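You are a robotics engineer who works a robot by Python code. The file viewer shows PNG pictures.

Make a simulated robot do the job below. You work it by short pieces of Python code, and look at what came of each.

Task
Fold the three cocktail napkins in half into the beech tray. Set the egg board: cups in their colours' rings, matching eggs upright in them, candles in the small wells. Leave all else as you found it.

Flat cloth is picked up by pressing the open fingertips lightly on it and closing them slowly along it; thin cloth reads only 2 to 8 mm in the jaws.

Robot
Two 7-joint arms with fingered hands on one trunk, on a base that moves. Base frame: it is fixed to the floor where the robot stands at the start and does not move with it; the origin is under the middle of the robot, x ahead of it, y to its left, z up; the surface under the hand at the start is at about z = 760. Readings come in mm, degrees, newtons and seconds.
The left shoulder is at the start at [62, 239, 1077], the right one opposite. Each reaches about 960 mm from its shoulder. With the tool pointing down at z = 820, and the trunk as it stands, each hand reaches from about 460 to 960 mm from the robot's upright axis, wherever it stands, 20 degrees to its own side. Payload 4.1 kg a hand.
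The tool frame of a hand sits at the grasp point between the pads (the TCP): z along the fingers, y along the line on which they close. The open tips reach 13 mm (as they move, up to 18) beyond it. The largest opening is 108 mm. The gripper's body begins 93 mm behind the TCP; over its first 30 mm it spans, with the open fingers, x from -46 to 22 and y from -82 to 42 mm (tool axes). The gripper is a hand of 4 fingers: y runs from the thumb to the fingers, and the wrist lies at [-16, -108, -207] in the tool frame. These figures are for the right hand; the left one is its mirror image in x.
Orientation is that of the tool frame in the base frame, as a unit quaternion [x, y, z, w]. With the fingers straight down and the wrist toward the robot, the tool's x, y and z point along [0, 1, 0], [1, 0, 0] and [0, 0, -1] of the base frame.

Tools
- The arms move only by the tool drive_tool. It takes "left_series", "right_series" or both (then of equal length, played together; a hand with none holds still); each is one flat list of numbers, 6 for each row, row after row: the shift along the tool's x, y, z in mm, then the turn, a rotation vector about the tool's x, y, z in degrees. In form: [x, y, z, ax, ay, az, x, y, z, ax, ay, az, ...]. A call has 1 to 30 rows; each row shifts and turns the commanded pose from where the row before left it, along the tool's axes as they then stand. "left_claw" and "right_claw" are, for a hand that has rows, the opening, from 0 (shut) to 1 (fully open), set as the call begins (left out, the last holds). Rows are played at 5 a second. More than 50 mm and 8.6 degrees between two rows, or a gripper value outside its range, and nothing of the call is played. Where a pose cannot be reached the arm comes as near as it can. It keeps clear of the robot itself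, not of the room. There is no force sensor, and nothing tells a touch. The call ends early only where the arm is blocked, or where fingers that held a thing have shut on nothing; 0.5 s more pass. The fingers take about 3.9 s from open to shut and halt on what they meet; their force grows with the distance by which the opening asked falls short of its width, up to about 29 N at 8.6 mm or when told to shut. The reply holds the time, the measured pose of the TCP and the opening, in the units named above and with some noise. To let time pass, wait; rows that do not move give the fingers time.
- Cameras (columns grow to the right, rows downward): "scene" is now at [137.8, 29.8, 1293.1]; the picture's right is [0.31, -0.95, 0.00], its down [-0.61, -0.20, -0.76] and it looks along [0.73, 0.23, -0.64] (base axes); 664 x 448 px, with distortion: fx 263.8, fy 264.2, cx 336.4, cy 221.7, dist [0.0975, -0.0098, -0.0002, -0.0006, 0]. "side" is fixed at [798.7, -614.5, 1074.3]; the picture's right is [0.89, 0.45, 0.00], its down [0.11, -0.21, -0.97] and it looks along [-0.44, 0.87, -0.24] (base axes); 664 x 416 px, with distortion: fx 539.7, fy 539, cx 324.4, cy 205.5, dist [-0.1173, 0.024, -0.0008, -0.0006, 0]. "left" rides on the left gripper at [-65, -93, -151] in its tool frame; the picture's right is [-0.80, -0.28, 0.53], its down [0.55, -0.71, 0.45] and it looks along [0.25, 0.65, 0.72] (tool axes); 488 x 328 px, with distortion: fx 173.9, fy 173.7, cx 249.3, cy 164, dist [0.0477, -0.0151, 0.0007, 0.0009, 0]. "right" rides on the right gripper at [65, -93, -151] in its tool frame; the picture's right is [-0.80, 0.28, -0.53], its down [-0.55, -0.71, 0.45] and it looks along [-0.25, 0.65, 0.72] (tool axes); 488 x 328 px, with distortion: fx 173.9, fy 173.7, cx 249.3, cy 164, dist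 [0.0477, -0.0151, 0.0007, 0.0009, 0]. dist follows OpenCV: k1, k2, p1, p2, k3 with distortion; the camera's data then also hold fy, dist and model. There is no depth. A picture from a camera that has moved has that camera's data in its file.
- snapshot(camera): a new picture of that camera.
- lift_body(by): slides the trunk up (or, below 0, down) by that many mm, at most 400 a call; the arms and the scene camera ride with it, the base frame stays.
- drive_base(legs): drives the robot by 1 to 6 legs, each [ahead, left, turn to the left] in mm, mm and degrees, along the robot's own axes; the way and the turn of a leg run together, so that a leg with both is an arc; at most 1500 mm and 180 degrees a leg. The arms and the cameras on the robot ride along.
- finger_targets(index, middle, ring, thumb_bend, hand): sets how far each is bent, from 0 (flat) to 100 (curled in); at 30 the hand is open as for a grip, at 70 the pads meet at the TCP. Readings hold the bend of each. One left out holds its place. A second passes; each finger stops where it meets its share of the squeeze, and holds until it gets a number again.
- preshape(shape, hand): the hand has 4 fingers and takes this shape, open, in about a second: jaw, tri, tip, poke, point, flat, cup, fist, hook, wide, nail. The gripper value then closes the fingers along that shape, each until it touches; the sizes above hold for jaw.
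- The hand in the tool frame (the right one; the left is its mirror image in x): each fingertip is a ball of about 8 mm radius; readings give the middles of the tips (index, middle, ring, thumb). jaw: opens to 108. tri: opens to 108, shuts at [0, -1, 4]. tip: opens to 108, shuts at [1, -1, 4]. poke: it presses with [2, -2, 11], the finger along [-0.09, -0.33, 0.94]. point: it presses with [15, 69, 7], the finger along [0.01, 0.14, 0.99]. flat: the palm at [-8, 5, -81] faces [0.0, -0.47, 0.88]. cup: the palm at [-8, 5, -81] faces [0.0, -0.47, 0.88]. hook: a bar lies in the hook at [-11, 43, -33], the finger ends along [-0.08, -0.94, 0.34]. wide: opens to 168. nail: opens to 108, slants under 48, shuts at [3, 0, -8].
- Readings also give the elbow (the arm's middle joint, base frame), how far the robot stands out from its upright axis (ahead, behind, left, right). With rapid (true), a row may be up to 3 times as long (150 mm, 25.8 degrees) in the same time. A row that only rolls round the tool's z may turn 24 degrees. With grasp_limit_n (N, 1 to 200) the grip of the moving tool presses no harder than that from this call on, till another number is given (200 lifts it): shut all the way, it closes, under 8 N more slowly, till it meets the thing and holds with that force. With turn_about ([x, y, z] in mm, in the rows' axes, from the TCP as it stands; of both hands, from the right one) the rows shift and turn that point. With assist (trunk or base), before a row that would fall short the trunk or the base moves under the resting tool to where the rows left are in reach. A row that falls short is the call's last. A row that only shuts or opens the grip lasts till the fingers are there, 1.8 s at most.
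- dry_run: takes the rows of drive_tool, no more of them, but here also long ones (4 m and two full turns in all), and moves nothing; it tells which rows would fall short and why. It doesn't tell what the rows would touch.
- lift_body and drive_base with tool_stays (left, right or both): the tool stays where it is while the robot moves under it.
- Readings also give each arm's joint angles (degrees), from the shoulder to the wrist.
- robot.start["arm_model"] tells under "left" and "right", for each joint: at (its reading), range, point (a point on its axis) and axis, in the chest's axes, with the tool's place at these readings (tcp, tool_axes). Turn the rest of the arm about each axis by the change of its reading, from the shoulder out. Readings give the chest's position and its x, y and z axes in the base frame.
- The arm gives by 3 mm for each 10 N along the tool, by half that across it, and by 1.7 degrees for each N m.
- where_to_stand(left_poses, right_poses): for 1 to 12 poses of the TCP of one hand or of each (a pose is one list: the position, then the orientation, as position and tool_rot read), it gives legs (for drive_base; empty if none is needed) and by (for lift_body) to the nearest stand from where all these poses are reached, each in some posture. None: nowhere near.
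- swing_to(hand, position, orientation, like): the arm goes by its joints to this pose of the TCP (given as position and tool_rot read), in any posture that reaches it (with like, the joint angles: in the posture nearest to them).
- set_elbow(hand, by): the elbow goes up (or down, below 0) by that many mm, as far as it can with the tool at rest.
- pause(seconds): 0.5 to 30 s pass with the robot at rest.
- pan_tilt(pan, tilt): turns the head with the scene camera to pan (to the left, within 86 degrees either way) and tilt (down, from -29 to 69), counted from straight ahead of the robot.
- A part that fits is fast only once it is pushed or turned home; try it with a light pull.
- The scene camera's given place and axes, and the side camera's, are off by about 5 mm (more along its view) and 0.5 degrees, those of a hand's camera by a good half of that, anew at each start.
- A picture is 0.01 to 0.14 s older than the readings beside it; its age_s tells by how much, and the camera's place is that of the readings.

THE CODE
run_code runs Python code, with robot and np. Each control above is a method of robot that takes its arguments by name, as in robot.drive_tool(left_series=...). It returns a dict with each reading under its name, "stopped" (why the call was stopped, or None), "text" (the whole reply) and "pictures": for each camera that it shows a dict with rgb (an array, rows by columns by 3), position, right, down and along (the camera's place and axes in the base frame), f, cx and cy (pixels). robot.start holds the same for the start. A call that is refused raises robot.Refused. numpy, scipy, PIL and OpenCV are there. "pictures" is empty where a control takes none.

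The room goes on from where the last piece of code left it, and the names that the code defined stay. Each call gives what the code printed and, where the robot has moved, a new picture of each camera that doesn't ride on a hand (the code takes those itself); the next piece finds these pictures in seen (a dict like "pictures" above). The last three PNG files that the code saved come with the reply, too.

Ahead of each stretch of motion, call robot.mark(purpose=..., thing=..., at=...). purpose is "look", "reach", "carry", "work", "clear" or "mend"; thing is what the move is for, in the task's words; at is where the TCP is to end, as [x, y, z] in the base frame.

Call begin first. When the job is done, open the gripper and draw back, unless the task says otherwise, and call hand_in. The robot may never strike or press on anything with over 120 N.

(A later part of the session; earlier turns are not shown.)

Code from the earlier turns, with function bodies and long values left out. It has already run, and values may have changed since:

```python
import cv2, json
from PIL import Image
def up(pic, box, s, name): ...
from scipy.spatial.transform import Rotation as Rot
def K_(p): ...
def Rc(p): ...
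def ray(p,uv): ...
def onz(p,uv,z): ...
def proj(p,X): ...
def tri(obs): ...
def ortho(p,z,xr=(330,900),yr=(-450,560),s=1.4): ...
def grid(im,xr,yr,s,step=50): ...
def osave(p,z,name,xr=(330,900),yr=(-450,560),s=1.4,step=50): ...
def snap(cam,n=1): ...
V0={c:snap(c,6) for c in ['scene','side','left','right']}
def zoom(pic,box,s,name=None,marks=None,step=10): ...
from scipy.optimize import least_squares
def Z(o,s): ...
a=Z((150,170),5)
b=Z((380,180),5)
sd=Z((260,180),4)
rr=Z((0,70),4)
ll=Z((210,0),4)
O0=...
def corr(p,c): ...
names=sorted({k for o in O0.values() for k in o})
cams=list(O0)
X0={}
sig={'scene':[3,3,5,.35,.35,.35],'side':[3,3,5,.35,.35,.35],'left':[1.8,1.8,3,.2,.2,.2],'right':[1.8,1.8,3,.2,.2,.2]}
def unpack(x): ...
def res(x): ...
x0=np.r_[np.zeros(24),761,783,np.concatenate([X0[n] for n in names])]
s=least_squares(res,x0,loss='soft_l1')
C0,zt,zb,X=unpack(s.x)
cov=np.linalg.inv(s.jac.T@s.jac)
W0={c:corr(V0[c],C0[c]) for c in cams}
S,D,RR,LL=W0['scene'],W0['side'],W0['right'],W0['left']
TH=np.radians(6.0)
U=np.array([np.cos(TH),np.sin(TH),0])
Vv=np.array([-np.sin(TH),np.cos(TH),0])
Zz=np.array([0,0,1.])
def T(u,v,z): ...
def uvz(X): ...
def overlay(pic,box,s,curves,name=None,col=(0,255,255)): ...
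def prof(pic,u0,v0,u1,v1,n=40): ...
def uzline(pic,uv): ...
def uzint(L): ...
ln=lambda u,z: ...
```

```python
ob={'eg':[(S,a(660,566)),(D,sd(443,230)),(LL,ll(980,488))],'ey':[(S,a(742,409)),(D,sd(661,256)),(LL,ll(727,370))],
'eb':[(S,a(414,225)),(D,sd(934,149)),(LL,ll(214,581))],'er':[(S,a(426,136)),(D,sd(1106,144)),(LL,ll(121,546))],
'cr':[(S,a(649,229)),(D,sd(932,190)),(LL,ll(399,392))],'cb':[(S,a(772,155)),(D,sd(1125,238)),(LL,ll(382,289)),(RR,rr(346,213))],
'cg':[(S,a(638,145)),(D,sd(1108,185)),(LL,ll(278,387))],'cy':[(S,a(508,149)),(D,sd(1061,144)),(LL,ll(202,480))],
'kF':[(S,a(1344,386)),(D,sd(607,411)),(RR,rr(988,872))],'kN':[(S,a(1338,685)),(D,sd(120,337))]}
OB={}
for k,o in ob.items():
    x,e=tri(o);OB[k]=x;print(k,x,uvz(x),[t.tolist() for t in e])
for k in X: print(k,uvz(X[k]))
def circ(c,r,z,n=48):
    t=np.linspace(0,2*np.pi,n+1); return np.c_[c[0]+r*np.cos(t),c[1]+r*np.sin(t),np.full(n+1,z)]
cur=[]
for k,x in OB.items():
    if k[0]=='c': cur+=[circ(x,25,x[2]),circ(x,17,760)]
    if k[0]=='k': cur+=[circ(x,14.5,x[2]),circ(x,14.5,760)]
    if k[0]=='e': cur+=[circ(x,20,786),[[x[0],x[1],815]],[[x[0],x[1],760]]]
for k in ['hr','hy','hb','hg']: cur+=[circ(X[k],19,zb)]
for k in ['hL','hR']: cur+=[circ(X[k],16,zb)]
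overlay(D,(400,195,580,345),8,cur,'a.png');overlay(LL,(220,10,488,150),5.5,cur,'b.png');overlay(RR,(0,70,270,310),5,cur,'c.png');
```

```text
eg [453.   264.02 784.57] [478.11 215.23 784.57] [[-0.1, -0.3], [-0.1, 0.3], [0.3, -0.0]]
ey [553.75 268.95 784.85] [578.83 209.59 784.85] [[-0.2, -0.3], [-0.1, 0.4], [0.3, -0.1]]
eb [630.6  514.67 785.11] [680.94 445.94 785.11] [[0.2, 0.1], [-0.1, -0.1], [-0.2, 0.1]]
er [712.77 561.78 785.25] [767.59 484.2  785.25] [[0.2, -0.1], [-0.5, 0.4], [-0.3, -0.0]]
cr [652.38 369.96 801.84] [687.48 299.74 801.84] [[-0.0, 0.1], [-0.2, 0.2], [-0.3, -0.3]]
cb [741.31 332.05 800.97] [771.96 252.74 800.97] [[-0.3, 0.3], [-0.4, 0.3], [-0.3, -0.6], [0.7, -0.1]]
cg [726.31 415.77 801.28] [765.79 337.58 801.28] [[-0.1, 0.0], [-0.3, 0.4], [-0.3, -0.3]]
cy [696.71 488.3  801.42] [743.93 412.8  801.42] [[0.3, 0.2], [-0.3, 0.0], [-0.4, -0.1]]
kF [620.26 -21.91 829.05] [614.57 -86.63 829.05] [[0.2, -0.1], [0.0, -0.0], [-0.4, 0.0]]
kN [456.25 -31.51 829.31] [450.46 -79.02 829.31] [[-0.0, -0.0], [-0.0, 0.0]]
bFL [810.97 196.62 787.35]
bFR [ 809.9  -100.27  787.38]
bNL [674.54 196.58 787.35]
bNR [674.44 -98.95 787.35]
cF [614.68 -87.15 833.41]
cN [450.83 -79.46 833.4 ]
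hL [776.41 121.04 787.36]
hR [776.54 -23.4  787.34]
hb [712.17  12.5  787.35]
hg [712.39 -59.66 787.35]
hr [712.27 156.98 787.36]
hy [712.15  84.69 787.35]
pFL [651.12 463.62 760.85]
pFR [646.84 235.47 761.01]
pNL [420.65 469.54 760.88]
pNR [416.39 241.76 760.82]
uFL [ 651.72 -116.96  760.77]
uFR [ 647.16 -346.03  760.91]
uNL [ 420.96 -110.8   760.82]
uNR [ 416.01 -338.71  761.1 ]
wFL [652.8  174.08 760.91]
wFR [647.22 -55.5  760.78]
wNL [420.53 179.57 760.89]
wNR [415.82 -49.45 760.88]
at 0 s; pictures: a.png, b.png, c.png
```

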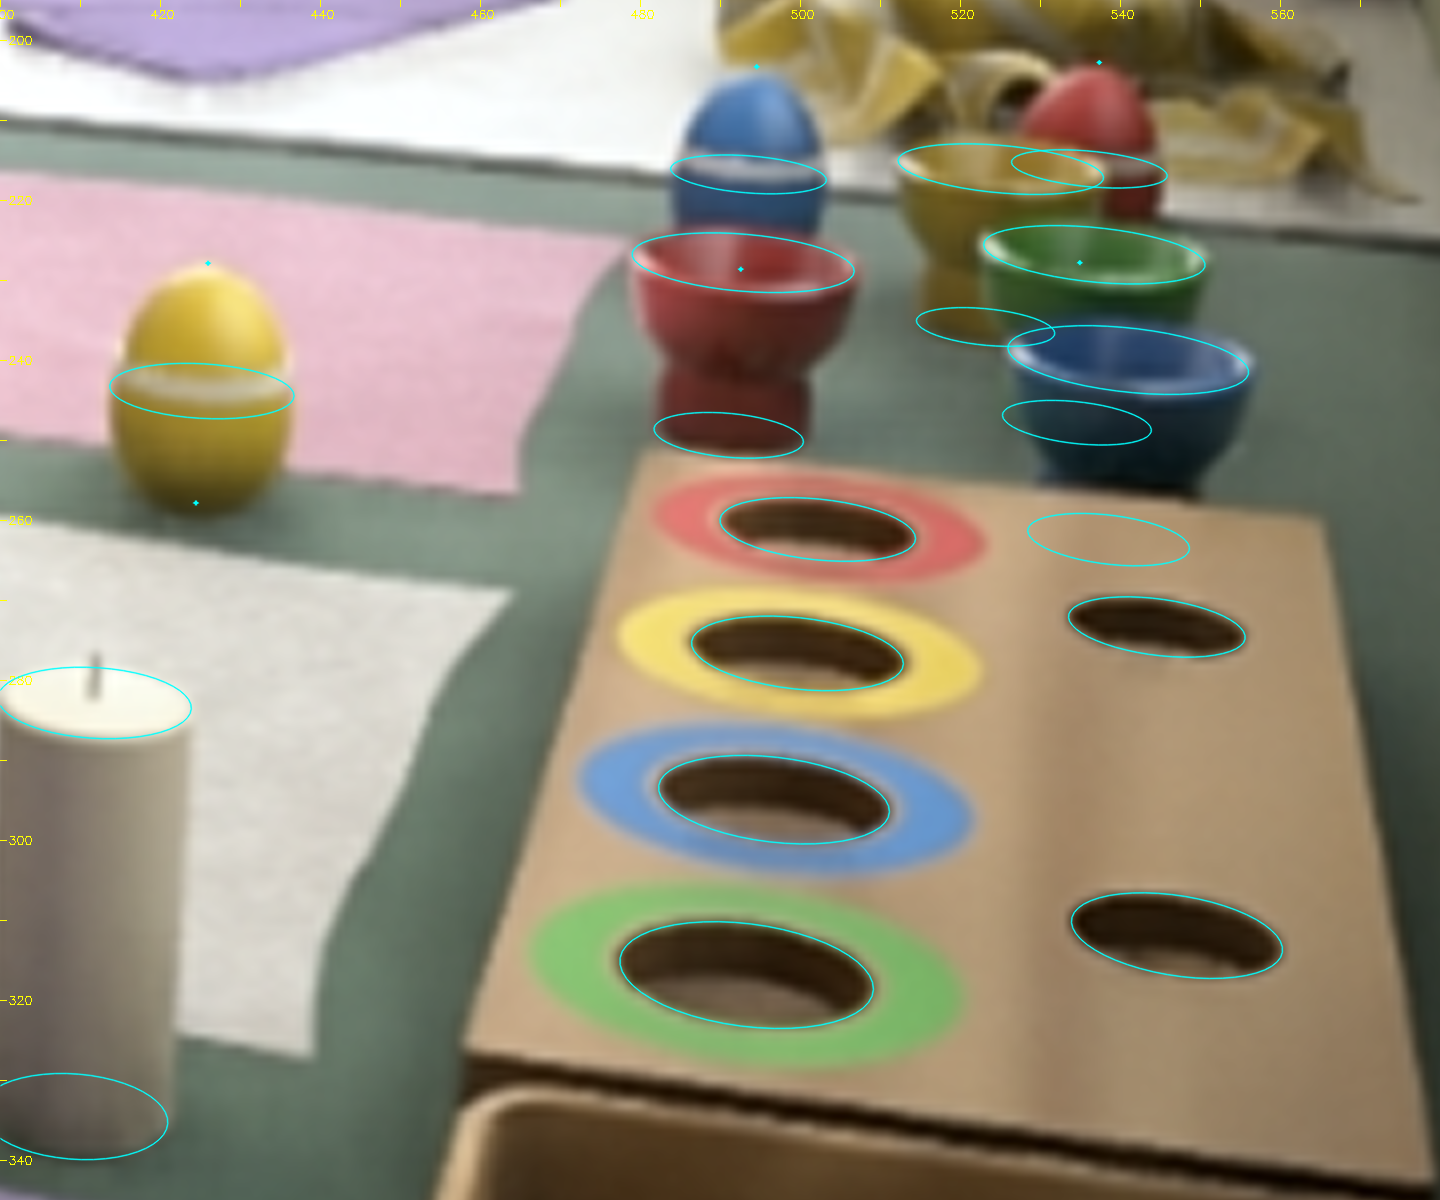

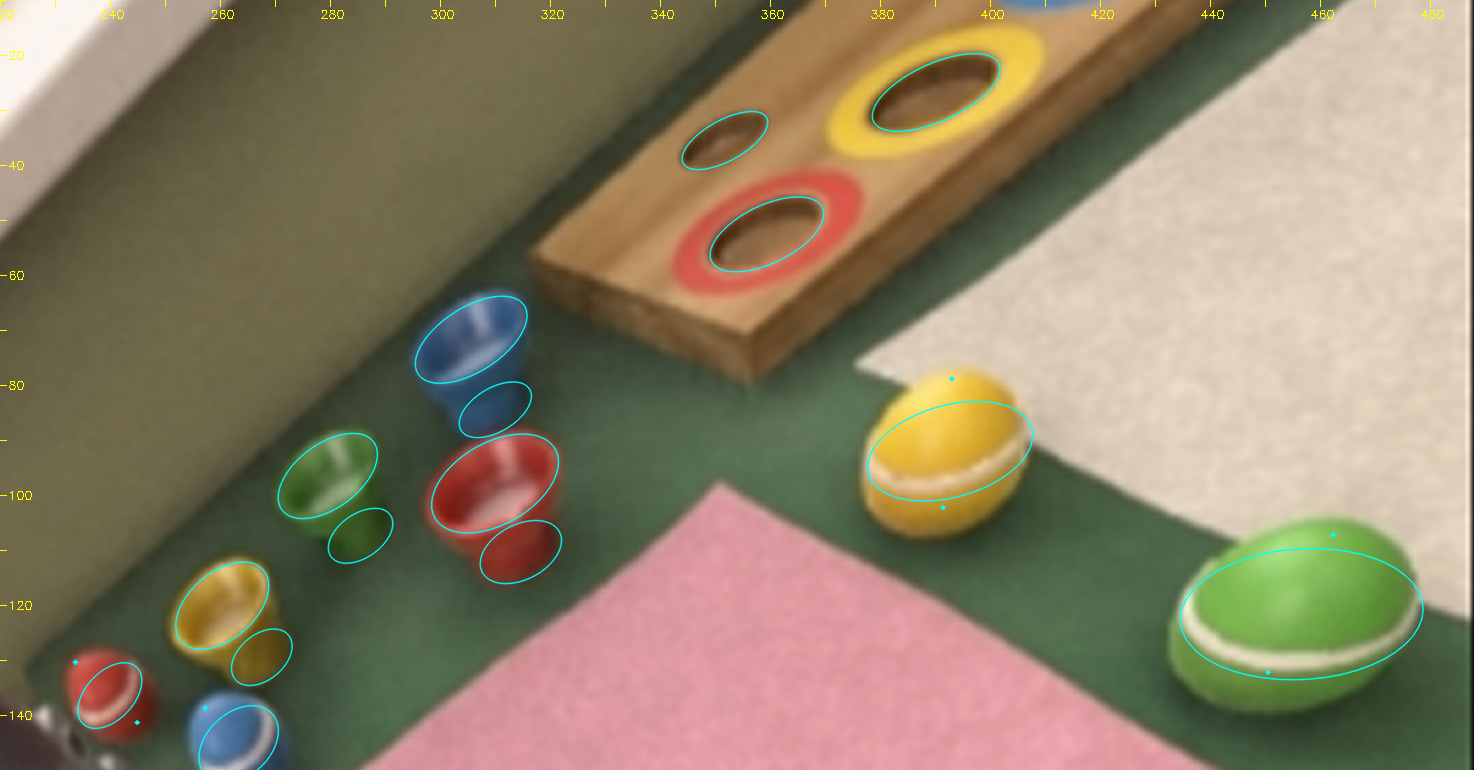

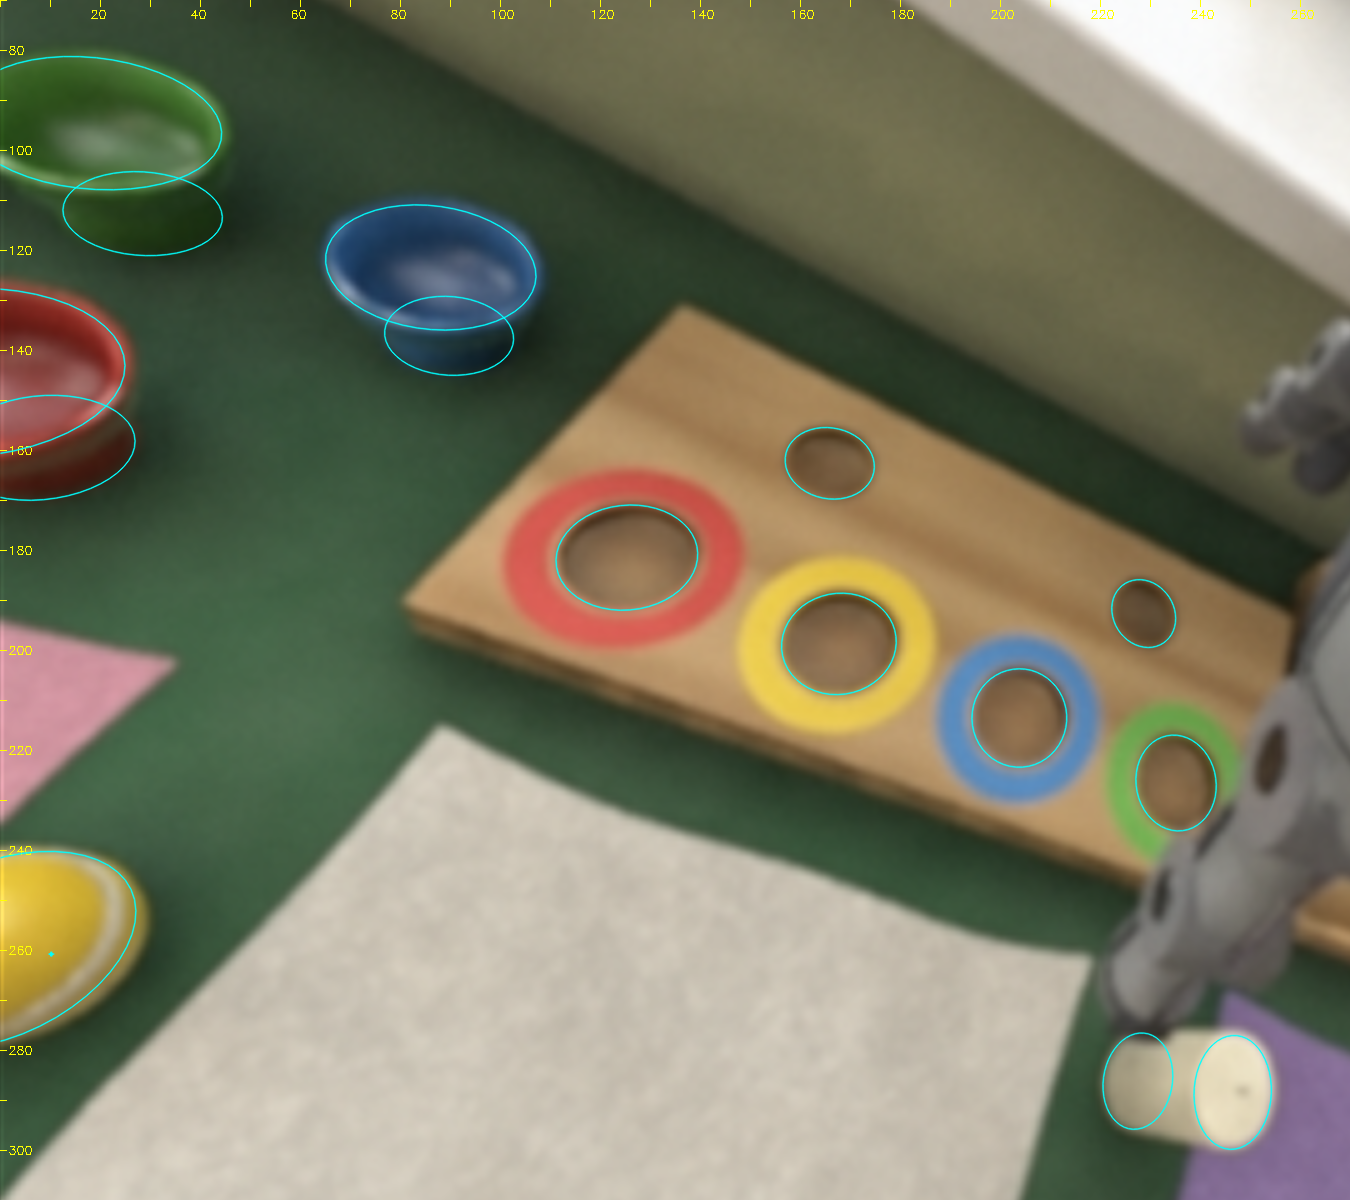

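```python
def orthoT(p,z,ur,vr,s=2):
    vs=np.arange(vr[1],vr[0],-1/s);us=np.arange(ur[1],ur[0],-1/s)
    Vg,Ug=np.meshgrid(vs,us)
    P=np.outer(Ug.ravel(),U)+np.outer(Vg.ravel(),Vv)+np.array([0,0,z])
    uv=proj(p,P).astype(np.float32)
    c=(P-np.array(p['position']))@Rc(p).T
    bad=(c[:,2]<=0)|(np.hypot(c[:,0],c[:,1])/np.maximum(c[:,2],1e-6)>1.9); uv[bad]=-100
    return np.ascontiguousarray(cv2.remap(p['rgb'],uv[:,0].reshape(Ug.shape),uv[:,1].reshape(Ug.shape),cv2.INTER_CUBIC))
def osaveT(p,z,name,ur,vr,s=2,step=20):
    im=grid(orthoT(p,z,ur,vr,s),ur,vr,s,step)
    if name: Image.fromarray(im).save(name)
    return im
im=orthoT(S,761,(400,670),(-380,500),2).astype(float)
g=im[...,0]-im[...,1]*0.6
for nm,vc in (('pink',352.6),('white',62.2),('purple',-228.1)):
    out=[]
    for dv in (-100,-75,-40,0,40,75,100):
        c=int((500-(vc+dv))*2); col=g[:,c-3:c+4].mean(1); d=np.gradient(cv2.GaussianBlur(col[:,None],(0,0),2).ravel())
        i0=np.argmax(d[:100]); i1=400+np.argmin(d[400:530]); uf,un=670-i0/2,670-i1/2; out.append((dv,uf,un,(uf+un)/2))
    print(nm,out)
osaveT(S,761,'a.png',(380,900),(-400,540),1.6,50)
def quat(R): return Rot.from_matrix(R).as_quat()
R0=np.array([[0,1,0],[1,0,0],[0,0,-1.]]).T
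def ori(hand,yaw=0,roll=0,pitch=0):
    # yaw: about z from the table's depth axis (left +); roll: wrist leans outward (+); pitch: fingers point away from the robot (+)
    sg=1 if hand=='right' else -1
    return (Rot.from_euler('z',6+yaw,degrees=True)*Rot.from_euler('x',sg*roll,degrees=True)*Rot.from_euler('y',-pitch,degrees=True)).as_matrix()@R0
print(ori('right',0,10,0),ori('right',0,0,10))
def PP(h,u,v,z,**k): return list(T(u,v,z))+list(quat(ori(h,**k)))
for nm,vs in (('all',[352.6,62.2,-228]),('wp',[62.2,-228]),('p',[352.6])):
    L=[PP('left',534,v+75,775,roll=6) for v in vs];Rr=[PP('right',534,v-75,775,roll=6) for v in vs]
    if nm!='p':
        L+=[PP('left',825,-175,780,roll=6),PP('left',680,-175,930,roll=6)];Rr+=[PP('right',825,-325,780,roll=6),PP('right',680,-325,930,roll=6)]
    try: print(nm,robot.where_to_stand(left_poses=L,right_poses=Rr))
    except Exception as e: print(e)
```

```text
pink [(-100, np.float64(643.5), np.float64(415.5), np.float64(529.5)), (-75, np.float64(642.0), np.float64(415.0), np.float64(528.5)), (-40, np.float64(642.5), np.float64(413.0), np.float64(527.75)), (0, np.float64(646.0), np.float64(410.0), np.float64(528.0)), (40, np.float64(644.0), np.float64(414.0), np.float64(529.0)), (75, np.float64(645.5), np.float64(418.5), np.float64(532.0)), (100, np.float64(650.0), np.float64(420.0), np.float64(535.0))]
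white [(-100, np.float64(645.5), np.float64(415.5), np.float64(530.5)), (-75, np.float64(642.0), np.float64(415.5), np.float64(528.75)), (-40, np.float64(643.5), np.float64(412.5), np.float64(528.0)), (0, np.float64(644.5), np.float64(410.0), np.float64(527.25)), (40, np.float64(644.5), np.float64(414.5), np.float64(529.5)), (75, np.float64(646.5), np.float64(419.0), np.float64(532.75)), (100, np.float64(650.0), np.float64(421.0), np.float64(535.5))]
purple [(-100, np.float64(645.0), np.float64(416.0), np.float64(530.5)), (-75, np.float64(642.0), np.float64(416.0), np.float64(529.0)), (-40, np.float64(643.5), np.float64(413.0), np.float64(528.25)), (0, np.float64(644.5), np.float64(410.5), np.float64(527.5)), (40, np.float64(644.5), np.float64(414.5), np.float64(529.5)), (75, np.float64(645.5), np.float64(419.5), np.float64(532.5)), (100, np.float64(650.5), np.float64(421.0), np.float64(535.75))]
[[-0.1   0.99 -0.02]
 [ 0.98  0.1   0.17]
 [ 0.17  0.   -0.98]] [[-0.1   0.98  0.17]
 [ 0.99  0.1   0.02]
 [ 0.    0.17 -0.98]]
all {'stopped': None, 'text': 'legs: None\nby: None', 'legs': None, 'by': None, 'pictures': {}}
wp {'stopped': None, 'text': 'legs: [[75.0, -75.0, 0.0]]\nby: 0.0', 'legs': [[75.0, -75.0, 0.0]], 'by': 0.0, 'pictures': {}}
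p {'stopped': None, 'text': 'legs: [[0.0, 75.0, 0.0]]\nby: 0.0', 'legs': [[0.0, 75.0, 0.0]], 'by': 0.0, 'pictures': {}}
at 0 s; pictures: scene, side, a.png
```

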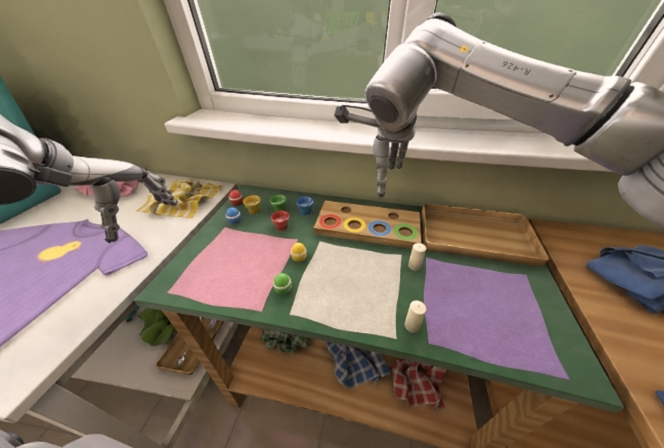

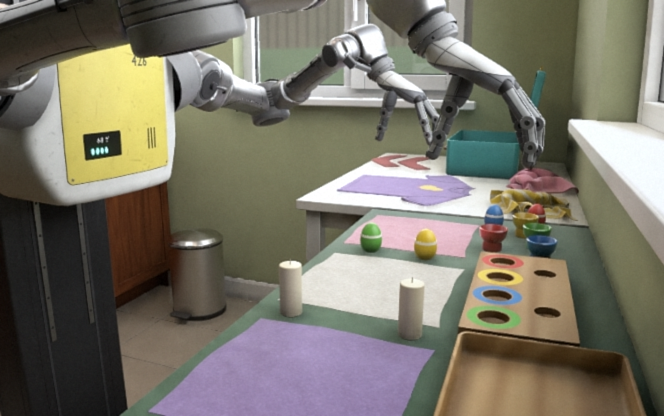

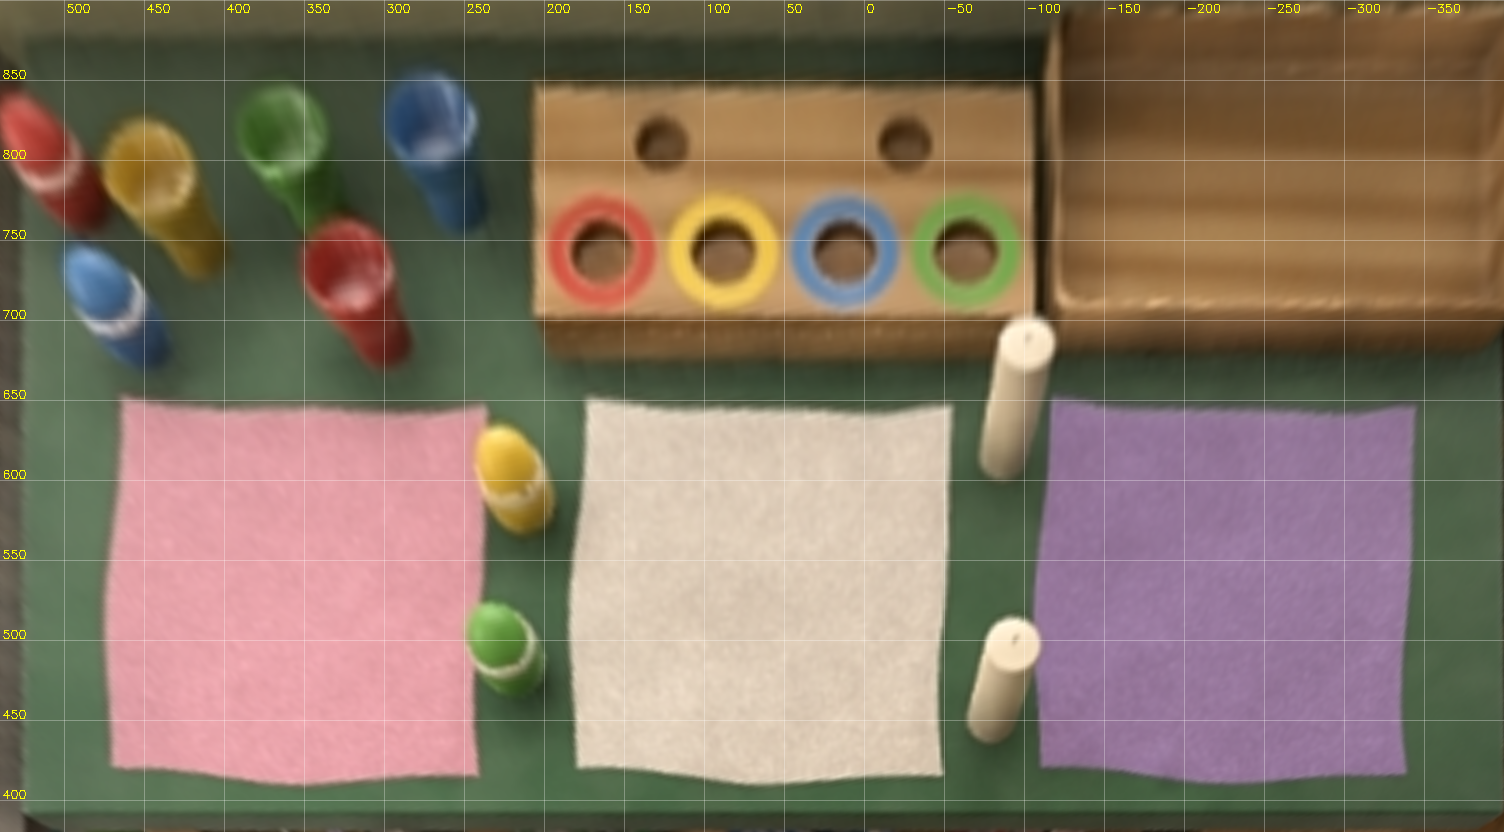

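```python
from scipy.spatial.transform import Slerp
AM=robot.start['arm_model']
def fk(h,q,chest=np.zeros(3),CR=np.eye(3),pts=False):
    m=AM[h];R=np.eye(3);t=np.zeros(3);P=[]
    for i in range(7):
        p=np.array(m['point'][i]);ax=np.array(m['axis'][i]);ax=ax/np.linalg.norm(ax)
        P.append(R@p+t)
        Ri=Rot.from_rotvec(ax*np.radians(q[i]-m['at'][i])).as_matrix()
        t=R@(p-Ri@p)+t;R=R@Ri
    pos=CR@(R@np.array(m['tcp'])+t)+chest; Rt=CR@R@np.array(m['tool_axes']).T
    if pts: return pos,Rt,np.array([CR@p+chest for p in P])
    return pos,Rt
def chestof(u,v,hd,z=1075.3):
    CR=Rot.from_euler('z',hd,degrees=True).as_matrix(); return T(u,v,z)+CR@np.array([3.5,2.4,0]),CR
def ik(h,pos,R,q0,chest,CR,w=0.02):
    rg=np.array(AM[h]['range'])
    def f(q):
        p,Rt=fk(h,q,chest,CR); return np.r_[p-pos,np.degrees(Rot.from_matrix(Rt@R.T).as_rotvec())*3,w*(q-q0)]
    s=least_squares(f,np.clip(q0,rg[:,0]+3.1,rg[:,1]-3.1),bounds=(rg[:,0]+3,rg[:,1]-3),max_nfev=60)
    return s.x,np.linalg.norm(s.fun[:6])
ST={'r':robot.start}
def meas(h,r=None):
    r=r or ST['r']; return np.array(r[h+'_position'],float),Rot.from_quat(r[h+'_tool_rot']).as_matrix()
CMD={h:meas(h) for h in('left','right')}
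def rows_of(start,poses):
    p,R=start;out=[]
    for p2,R2 in poses:
        out+=list(R.T@(np.array(p2)-p))+list(np.degrees(Rot.from_matrix(R.T@R2).as_rotvec())); p,R=np.array(p2),R2
    return [float(x) for x in out]
def dry(left=None,right=None):
    k={}
    if left: k['left_series']=rows_of(CMD['left'],left)
    if right: k['right_series']=rows_of(CMD['right'],right)
    r=robot.dry_run(**k); print(r['text']); return r
def pose(h,u,v,z,**k): return (T(u,v,z),ori(h,**k))
dry([pose('left',532,430,900,roll=6),pose('left',532,430,775,roll=6)],[pose('right',532,280,900,roll=6),pose('right',532,280,775,roll=6)])
print('white table',uvz(onz(D,(297,199),760)),uvz(onz(S,(0,420),760)),uvz(onz(S,(18,420),760)),uvz(onz(S,(225,184),760)))
for z in (760,780,800): print('wood',uvz(onz(S,b(755,198),z)),uvz(onz(S,b(1338,1198),z)),uvz(onz(S,(655,446),z)))
qL=np.array(robot.start['left_joint angles']);qR=np.array(robot.start['right_joint angles'])
for base in [(0,0,0),(0,100,6),(0,150,6),(0,100,15),(-40,150,6)]:
    ch,CR=chestof(*base)
    for h,v,q0 in(('left',430,qL),('right',280,qR)):
        q,e=ik(h,*pose(h,532,v,775,roll=6),q0,ch,CR); print(base,h,q.round(0),round(e,1),uvz(fk(h,q,ch,CR,True)[2][3]))
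```

```text
every row is in reach
left fingertips at the last pose, as now bent (base frame): [[545.0, 480.0, 773.0], [543.0, 498.0, 771.0], [542.0, 517.0, 774.0], [422.0, 483.0, 774.0]]
right fingertips at the last pose, as now bent (base frame): [[558.0, 349.0, 774.0], [561.0, 330.0, 772.0], [563.0, 312.0, 774.0], [438.0, 320.0, 774.0]]
white table [184.78 555.17 760.  ] [179.62 551.39 760.  ] [183.34 525.72 760.  ] [865.96 582.79 760.  ]
wood [ 872.96 -422.13  760.  ] [ 384.38 -424.46  760.  ] [ 350.42 -413.49  760.  ]
wood [ 845.25 -405.69  780.  ] [ 375.1  -407.93  780.  ] [ 342.41 -397.38  780.  ]
wood [ 817.55 -389.25  800.  ] [ 365.81 -391.41  800.  ] [ 334.41 -381.27  800.  ]
(0, 0, 0) left [ -9.  58.   9. 128.  48. -73.  34.] 0.0 [109.94 557.81 875.62]
(0, 0, 0) right [  86.  -10.  -72.   65. -138.   82.  -91.] 0.0 [ 412.12  -88.03 1026.14]
(0, 100, 6) left [  9.  46. -11. 133.  35. -87.  42.] 0.0 [158.67 609.07 816.79]
(0, 100, 6) right [  79.   11.  -72.   91. -139.   89.  -85.] 0.0 [ 464.41  -87.37 1013.52]
(0, 150, 6) left [ 13.  42. -17. 135.  29. -92.  46.] 0.0 [184.53 632.28 800.39]
(0, 150, 6) right [  77.   18.  -72.   99. -139.   90.  -85.] 0.0 [ 466.57  -87.45 1010.02]
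(0, 100, 15) left [ 22.  45. -25. 128.  35. -85.  44.] 0.1 [155.58 619.43 831.75]
(0, 100, 15) right [  76.   21.  -71.   99. -139.   93.  -80.] 0.0 [ 500.51  -81.19 1010.61]
(-40, 150, 6) left [ 18.  42. -19. 128.  31. -90.  45.] 0.0 [174.64 628.9  810.9 ]
(-40, 150, 6) right [  77.   19.  -71.   93. -138.   85.  -90.] 0.0 [ 427.42  -89.7  1014.18]
at 0 s; pictures: scene, side
```

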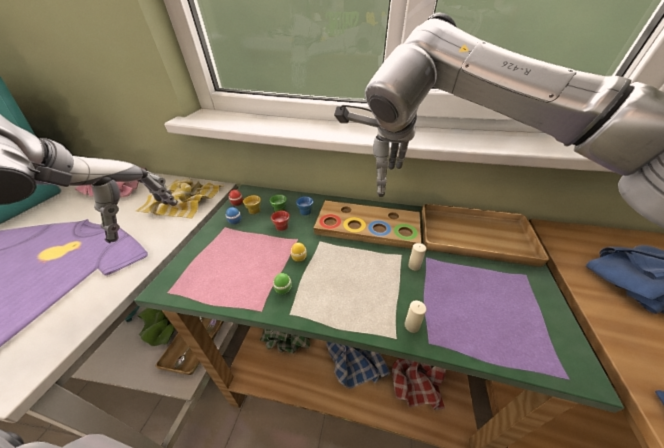

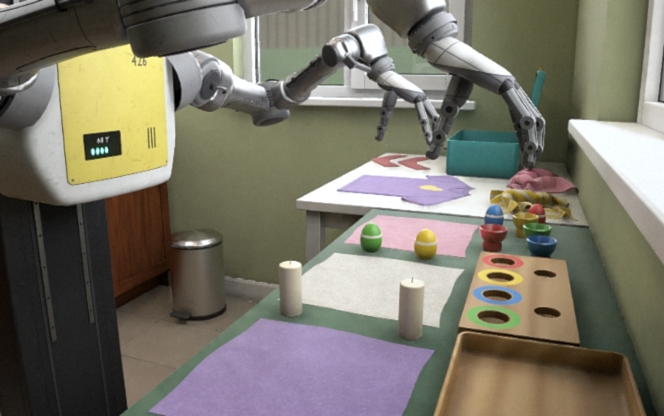

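```python
from scipy.interpolate import CubicSpline, PchipInterpolator
LOG=[]
def show(r,tips=False):
    if r.get('stopped'): print('STOPPED',r['stopped']); print(r['text'])
    for h in('left','right'):
        p,R=meas(h,r); e=uvz(p)-uvz(CMD[h][0]); er=np.degrees(Rot.from_matrix(R@CMD[h][1].T).as_rotvec())
        print(h,'uvz',uvz(p),'err',e,'rot',uvz(er),'w',r[h+'_gripper_width'],'bend',r[h+'_bend'],'elbow',uvz(r[h+'_elbow']).round(0),'q',np.round(r[h+'_joint angles']))
        if tips: print('   tips',np.array(r[h+'_fingertips']).tolist(),'\n   ->',uvz(np.array(r[h+'_fingertips'])@R.T+p).round(1).tolist())
    print('t',r['time'],'base',r['robot x, y, heading'],'chest',r['chest position'])
def keep(r):
    if 'left_position' in r: ST['r']=r; LOG.append({k:v for k,v in r.items() if k!='pictures'})
    return r
def curve(start,vias,sharp=False):
    P=np.array([start[0]]+[v[0] for v in vias],float); Rs=Rot.from_matrix(np.array([start[1]]+[v[1] for v in vias]))
    rv=(Rs*Rs[0].inv()).as_rotvec()
    d=np.maximum(np.maximum(np.linalg.norm(np.diff(P,axis=0),axis=1),np.degrees(np.linalg.norm(np.diff(rv,axis=0),axis=1))*5.5),1e-3)
    s=np.r_[0,np.cumsum(d)]
    Y=np.c_[uvz(P),rv]
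    f=PchipInterpolator(s,Y) if (len(s)>2 and not sharp) else (lambda t:np.array([np.interp(t,s,Y[:,k]) for k in range(6)]).T)
    ss=np.linspace(0,s[-1],400);Q=f(ss)
    dl=np.maximum(np.linalg.norm(np.diff(Q[:,:3],axis=0),axis=1),np.degrees(np.linalg.norm(np.diff(Q[:,3:],axis=0),axis=1))*5.5)+1e-9
    L=np.r_[0,np.cumsum(dl)]
    def at(fr):
        y=np.atleast_2d(f(np.array([np.interp(fr*L[-1],L,ss)])))[0]; return T(*y[:3]),(Rot.from_rotvec(y[3:])*Rs[0]).as_matrix()
    return at,L[-1]
def profile(L,vmax,acc=14,n=None):
    for m in ([n] if n else range(1,200)):
        k=np.arange(m); w=np.minimum(np.minimum((k+.7)*acc,(m-k-.3)*acc),vmax)
        if n or w.sum()>=L: break
    return np.cumsum(w)/w.sum()
def plan(left=None,right=None,vmax=40,acc=14,n=None,sharp=False):
    cs={h:curve(CMD[h],v,sharp) for h,v in(('left',left),('right',right)) if v}
    fr=profile(max(c[1] for c in cs.values()),vmax,acc,n)
    return {h:[c[0](f) for f in fr] for h,c in cs.items()}
def play(pl,lc=None,rc=None,tips=False,quiet=False,**kw):
    n=len(next(iter(pl.values())))
    for i in range(0,n,30):
        k=dict(kw)
        for h in pl: k[h+'_series']=rows_of(CMD[h],pl[h][i:i+30])
        if lc is not None: k['left_claw']=float(lc)
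        if rc is not None: k['right_claw']=float(rc)
        r=keep(robot.drive_tool(**k))
        for h in pl: CMD[h]=pl[h][i:i+30][-1]
        if r.get('stopped'): break
    if not quiet or r.get('stopped'): show(r,tips)
    return r
def go(left=None,right=None,lc=None,rc=None,vmax=40,acc=14,n=None,tips=False,sharp=False,quiet=False,**kw):
    return play(plan(left,right,vmax,acc,n,sharp),lc,rc,tips,quiet,**kw)
def chk(pl):
    return dry(pl.get('left'),pl.get('right'))
def mark(p,t,at): robot.mark(purpose=p,thing=t,at=[float(x) for x in at])
RO=7
pl=plan([pose('left',533,430,850,roll=RO)],[pose('right',590,215,925,roll=4,yaw=-2),pose('right',530,280,850,roll=RO)],vmax=36)
print(len(pl['left']))
r=robot.dry_run(left_series=rows_of(CMD['left'],pl['left']),right_series=rows_of(CMD['right'],pl['right'])); print(r['text'])
if r['text'].startswith('every row'):
    mark('reach','pink cocktail napkin',T(530,280,778))
    r=play(pl,0.55,0.42,tips=True); print(r['text']); print(r['pictures'].keys())
    V1={c:snap(c,2) for c in('left','right')}
    zoom(V1['left'],(0,0,488,328),2.5,'a.png',step=20);zoom(V1['right'],(0,0,488,328),2.5,'b.png',step=20)
```

```text
12
every row is in reach
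left fingertips at the last pose, as now bent (base frame): [[546.0, 480.0, 849.0], [544.0, 498.0, 846.0], [543.0, 517.0, 848.0], [423.0, 483.0, 848.0]]
right fingertips at the last pose, as now bent (base frame): [[556.0, 349.0, 849.0], [559.0, 330.0, 846.0], [561.0, 312.0, 848.0], [436.0, 320.0, 849.0]]
left uvz [531.5 429.4 851.3] err [-1.5 -0.6  1.3] rot [ 0.09 -0.04  0.1 ] w 58.4 bend [48.0, 48.0, 48.0, 49.0] elbow [116. 600. 968.] q [-12.  73.  15. 132.  60. -70.  43.]
   tips [[-8.4, 36.5, 4.7], [9.6, 36.2, 4.3], [27.0, 38.9, 0.0], [4.4, -37.8, 3.0]] 
   -> [[568.0, 420.6, 847.7], [567.7, 438.5, 845.9], [570.4, 456.3, 848.1], [493.7, 433.3, 847.8]]
right uvz [528.32 278.6  850.9 ] err [-1.68 -1.4   0.9 ] rot [ 0.22 -0.13  0.  ] w 45.2 bend [53.0, 53.0, 53.0, 53.0] elbow [ 421.  -92. 1121.] q [ 102.   -4.  -76.   70. -122.   79.  -85.]
   tips [[8.5, 29.5, 4.3], [-10.3, 31.1, 4.1], [-27.7, 30.7, 0.1], [-3.3, -30.5, 3.0]] 
   -> [[557.8, 287.6, 847.8], [559.4, 268.9, 845.6], [559.0, 251.1, 847.4], [497.8, 275.7, 847.4]]
t 3.5 base [-1.4, 0.4, 0.4] chest [3.2, 3.4, 1071.6]
time: 3.5
left_position: [483.7, 482.6, 851.3]
left_tool_rot: [0.667, 0.742, -0.04, 0.045]
left_gripper_width: 58.4
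left_shape: jaw
left_bend: [48.0, 48.0, 48.0, 49.0]
left_fingertips: [[-8.4, 36.5, 4.7], [9.6, 36.2, 4.3], [27.0, 38.9, 0.0], [4.4, -37.8, 3.0]]
left_joint angles: [-11.9, 73.2, 14.9, 132.3, 60.3, -70.5, 43.3]
left_elbow: [53.0, 609.0, 968.0]
right_position: [496.3, 332.3, 850.9]
right_tool_rot: [0.668, 0.742, 0.043, -0.046]
right_gripper_width: 45.2
right_shape: jaw
right_bend: [53.0, 53.0, 53.0, 53.0]
right_fingertips: [[8.5, 29.5, 4.3], [-10.3, 31.1, 4.1], [-27.7, 30.7, 0.1], [-3.3, -30.5, 3.0]]
right_joint angles: [101.7, -4.2, -76.5, 69.8, -121.5, 78.6, -84.8]
right_elbow: [428.0, -48.0, 1121.0]
left joints allow a turn about the tool's z of: [220.0, -30.0]
right joints allow a turn about the tool's z of: [0.0, -60.0]
trunk travel left (down, up): [-582.0, 358.0]
robot x, y, heading: [-1.4, 0.4, 0.4]
stands out: [570.0, 290.0, 690.0, 320.0]
chest position: [3.2, 3.4, 1071.6]
chest axes: [[1.0, 0.0, -0.003], [0.0, 1.0, -0.0031], [0.003, 0.0031, 1.0]]
head pan, tilt: [17.8, 39.9]
dict_keys([])
at 4 s; pictures: scene, side, a.png, b.png
```

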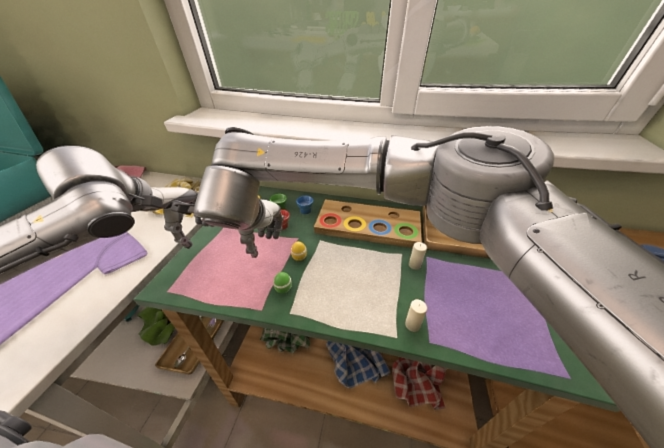

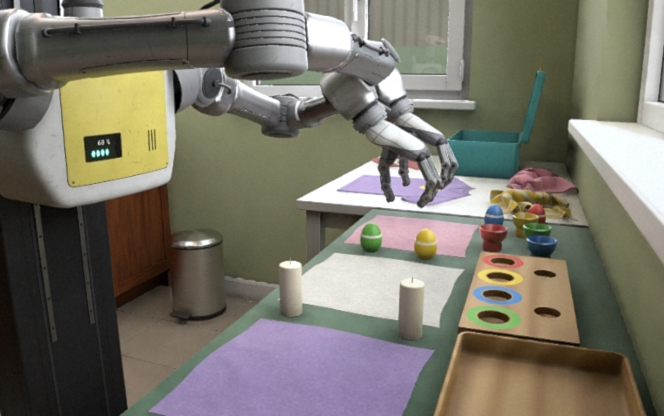

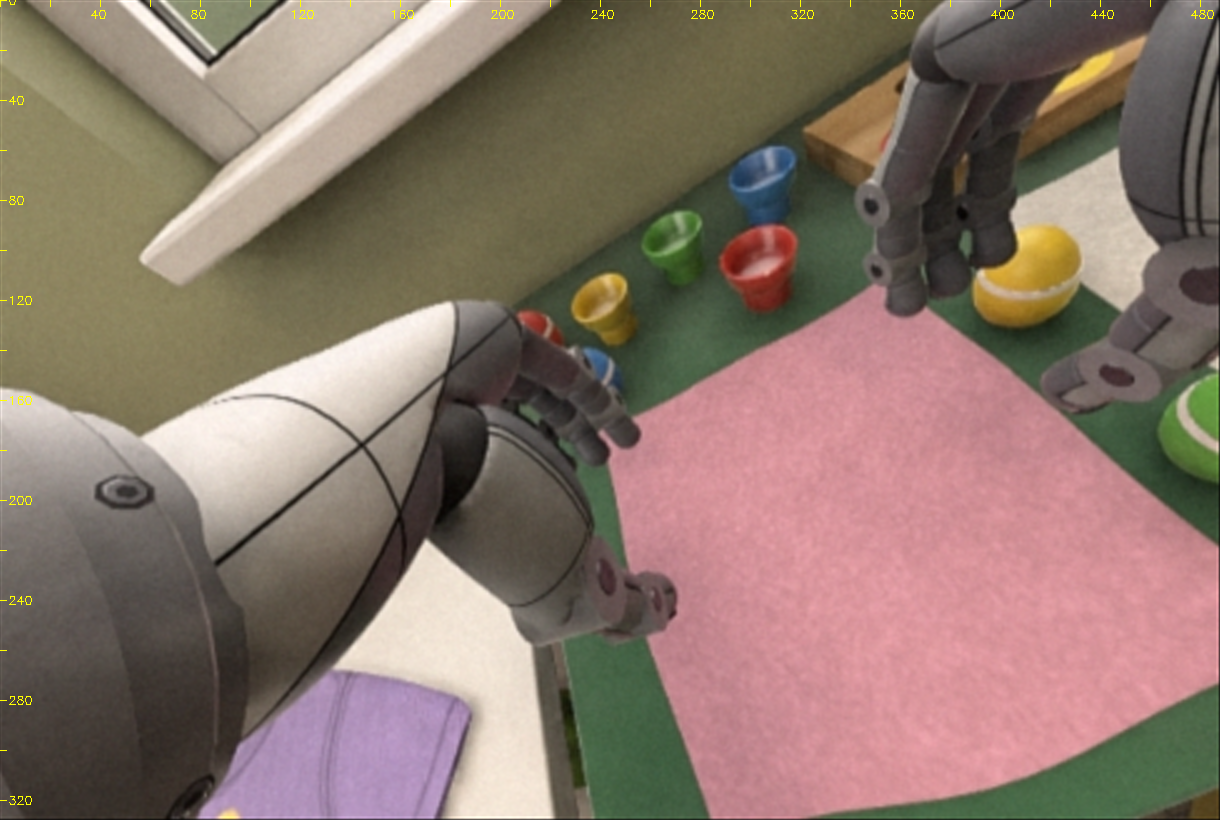

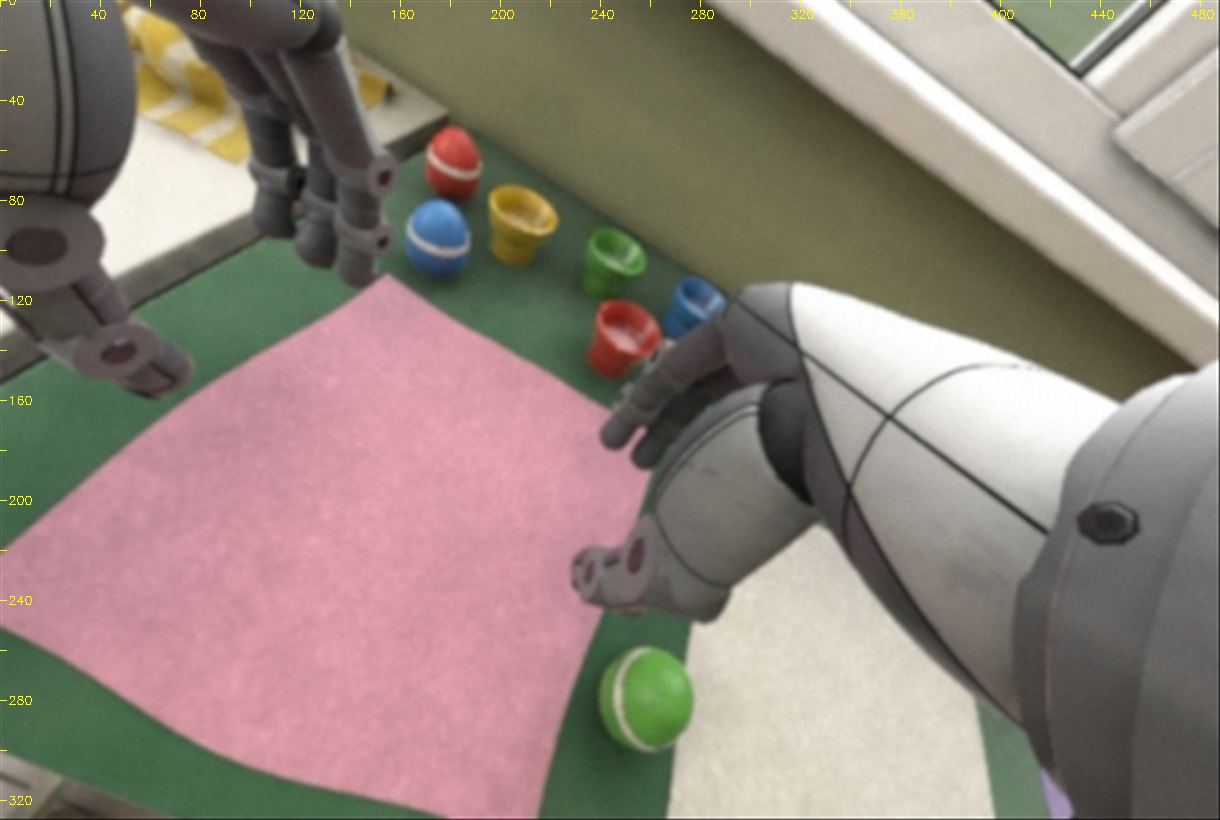

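```python
def rebase(g=0.7,hands=('left','right'),gr=0.5):
    for h in hands:
        p,R=meas(h); p0,R0_=CMD[h]
        CMD[h]=(p0+g*(p-p0),(Rot.from_rotvec(gr*Rot.from_matrix(R@R0_.T).as_rotvec())*Rot.from_matrix(R0_)).as_matrix())
rebase()
mark('reach','pink cocktail napkin',T(530,280,771))
pl=plan([pose('left',533,430,771,roll=RO,pitch=1)],[pose('right',530,280,771,roll=RO,pitch=1)],vmax=22,acc=5)
print(len(pl['left']),[round(p[0][2],1) for p in pl['left']])
r=play(pl,0.40,0.40,tips=True)
V2={c:snap(c,2) for c in('left','right','side')}
zoom(V2['left'],(0,0,488,328),2.5,'a.png',step=20);zoom(V2['right'],(0,0,488,328),2.5,'b.png',step=20);zoom(V2['side'],(320,150,520,280),6,'c.png');
```

```text
8 [np.float64(847.7), np.float64(840.0), np.float64(827.8), np.float64(811.0), np.float64(794.2), np.float64(781.9), np.float64(774.2), np.float64(771.0)]
left uvz [532.92 429.55 773.  ] err [-0.08 -0.45  2.  ] rot [ 0.22  0.13 -0.06] w 44.8 bend [54.0, 54.0, 54.0, 53.0] elbow [101. 583. 922.] q [-13.  66.   5. 129.  49. -64.  41.]
   tips [[-8.2, 29.6, 4.1], [9.9, 30.1, 3.9], [26.9, 29.8, 0.3], [2.6, -29.5, 2.8]] 
   -> [[562.6, 421.0, 770.3], [563.1, 438.9, 768.4], [562.7, 456.3, 770.0], [503.5, 431.8, 769.5]]
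right uvz [529.74 279.76 773.7 ] err [-0.26 -0.24  2.7 ] rot [0.17 0.04 0.24] w 43.6 bend [54.0, 54.0, 54.0, 54.0] elbow [ 416.  -81. 1082.] q [  97.   -8.  -84.   67. -126.   73.  -81.]
   tips [[8.5, 29.6, 3.6], [-10.4, 29.6, 3.8], [-27.4, 30.4, -0.6], [-1.7, -28.7, 3.0]] 
   -> [[559.4, 288.7, 771.7], [559.4, 270.0, 769.1], [560.2, 252.6, 771.4], [501.1, 278.4, 770.0]]
t 5.4 base [-1.4, 0.4, 0.4] chest [2.5, 3.1, 1075.1]
at 5 s; pictures: scene, side, a.png, b.png, c.png
```

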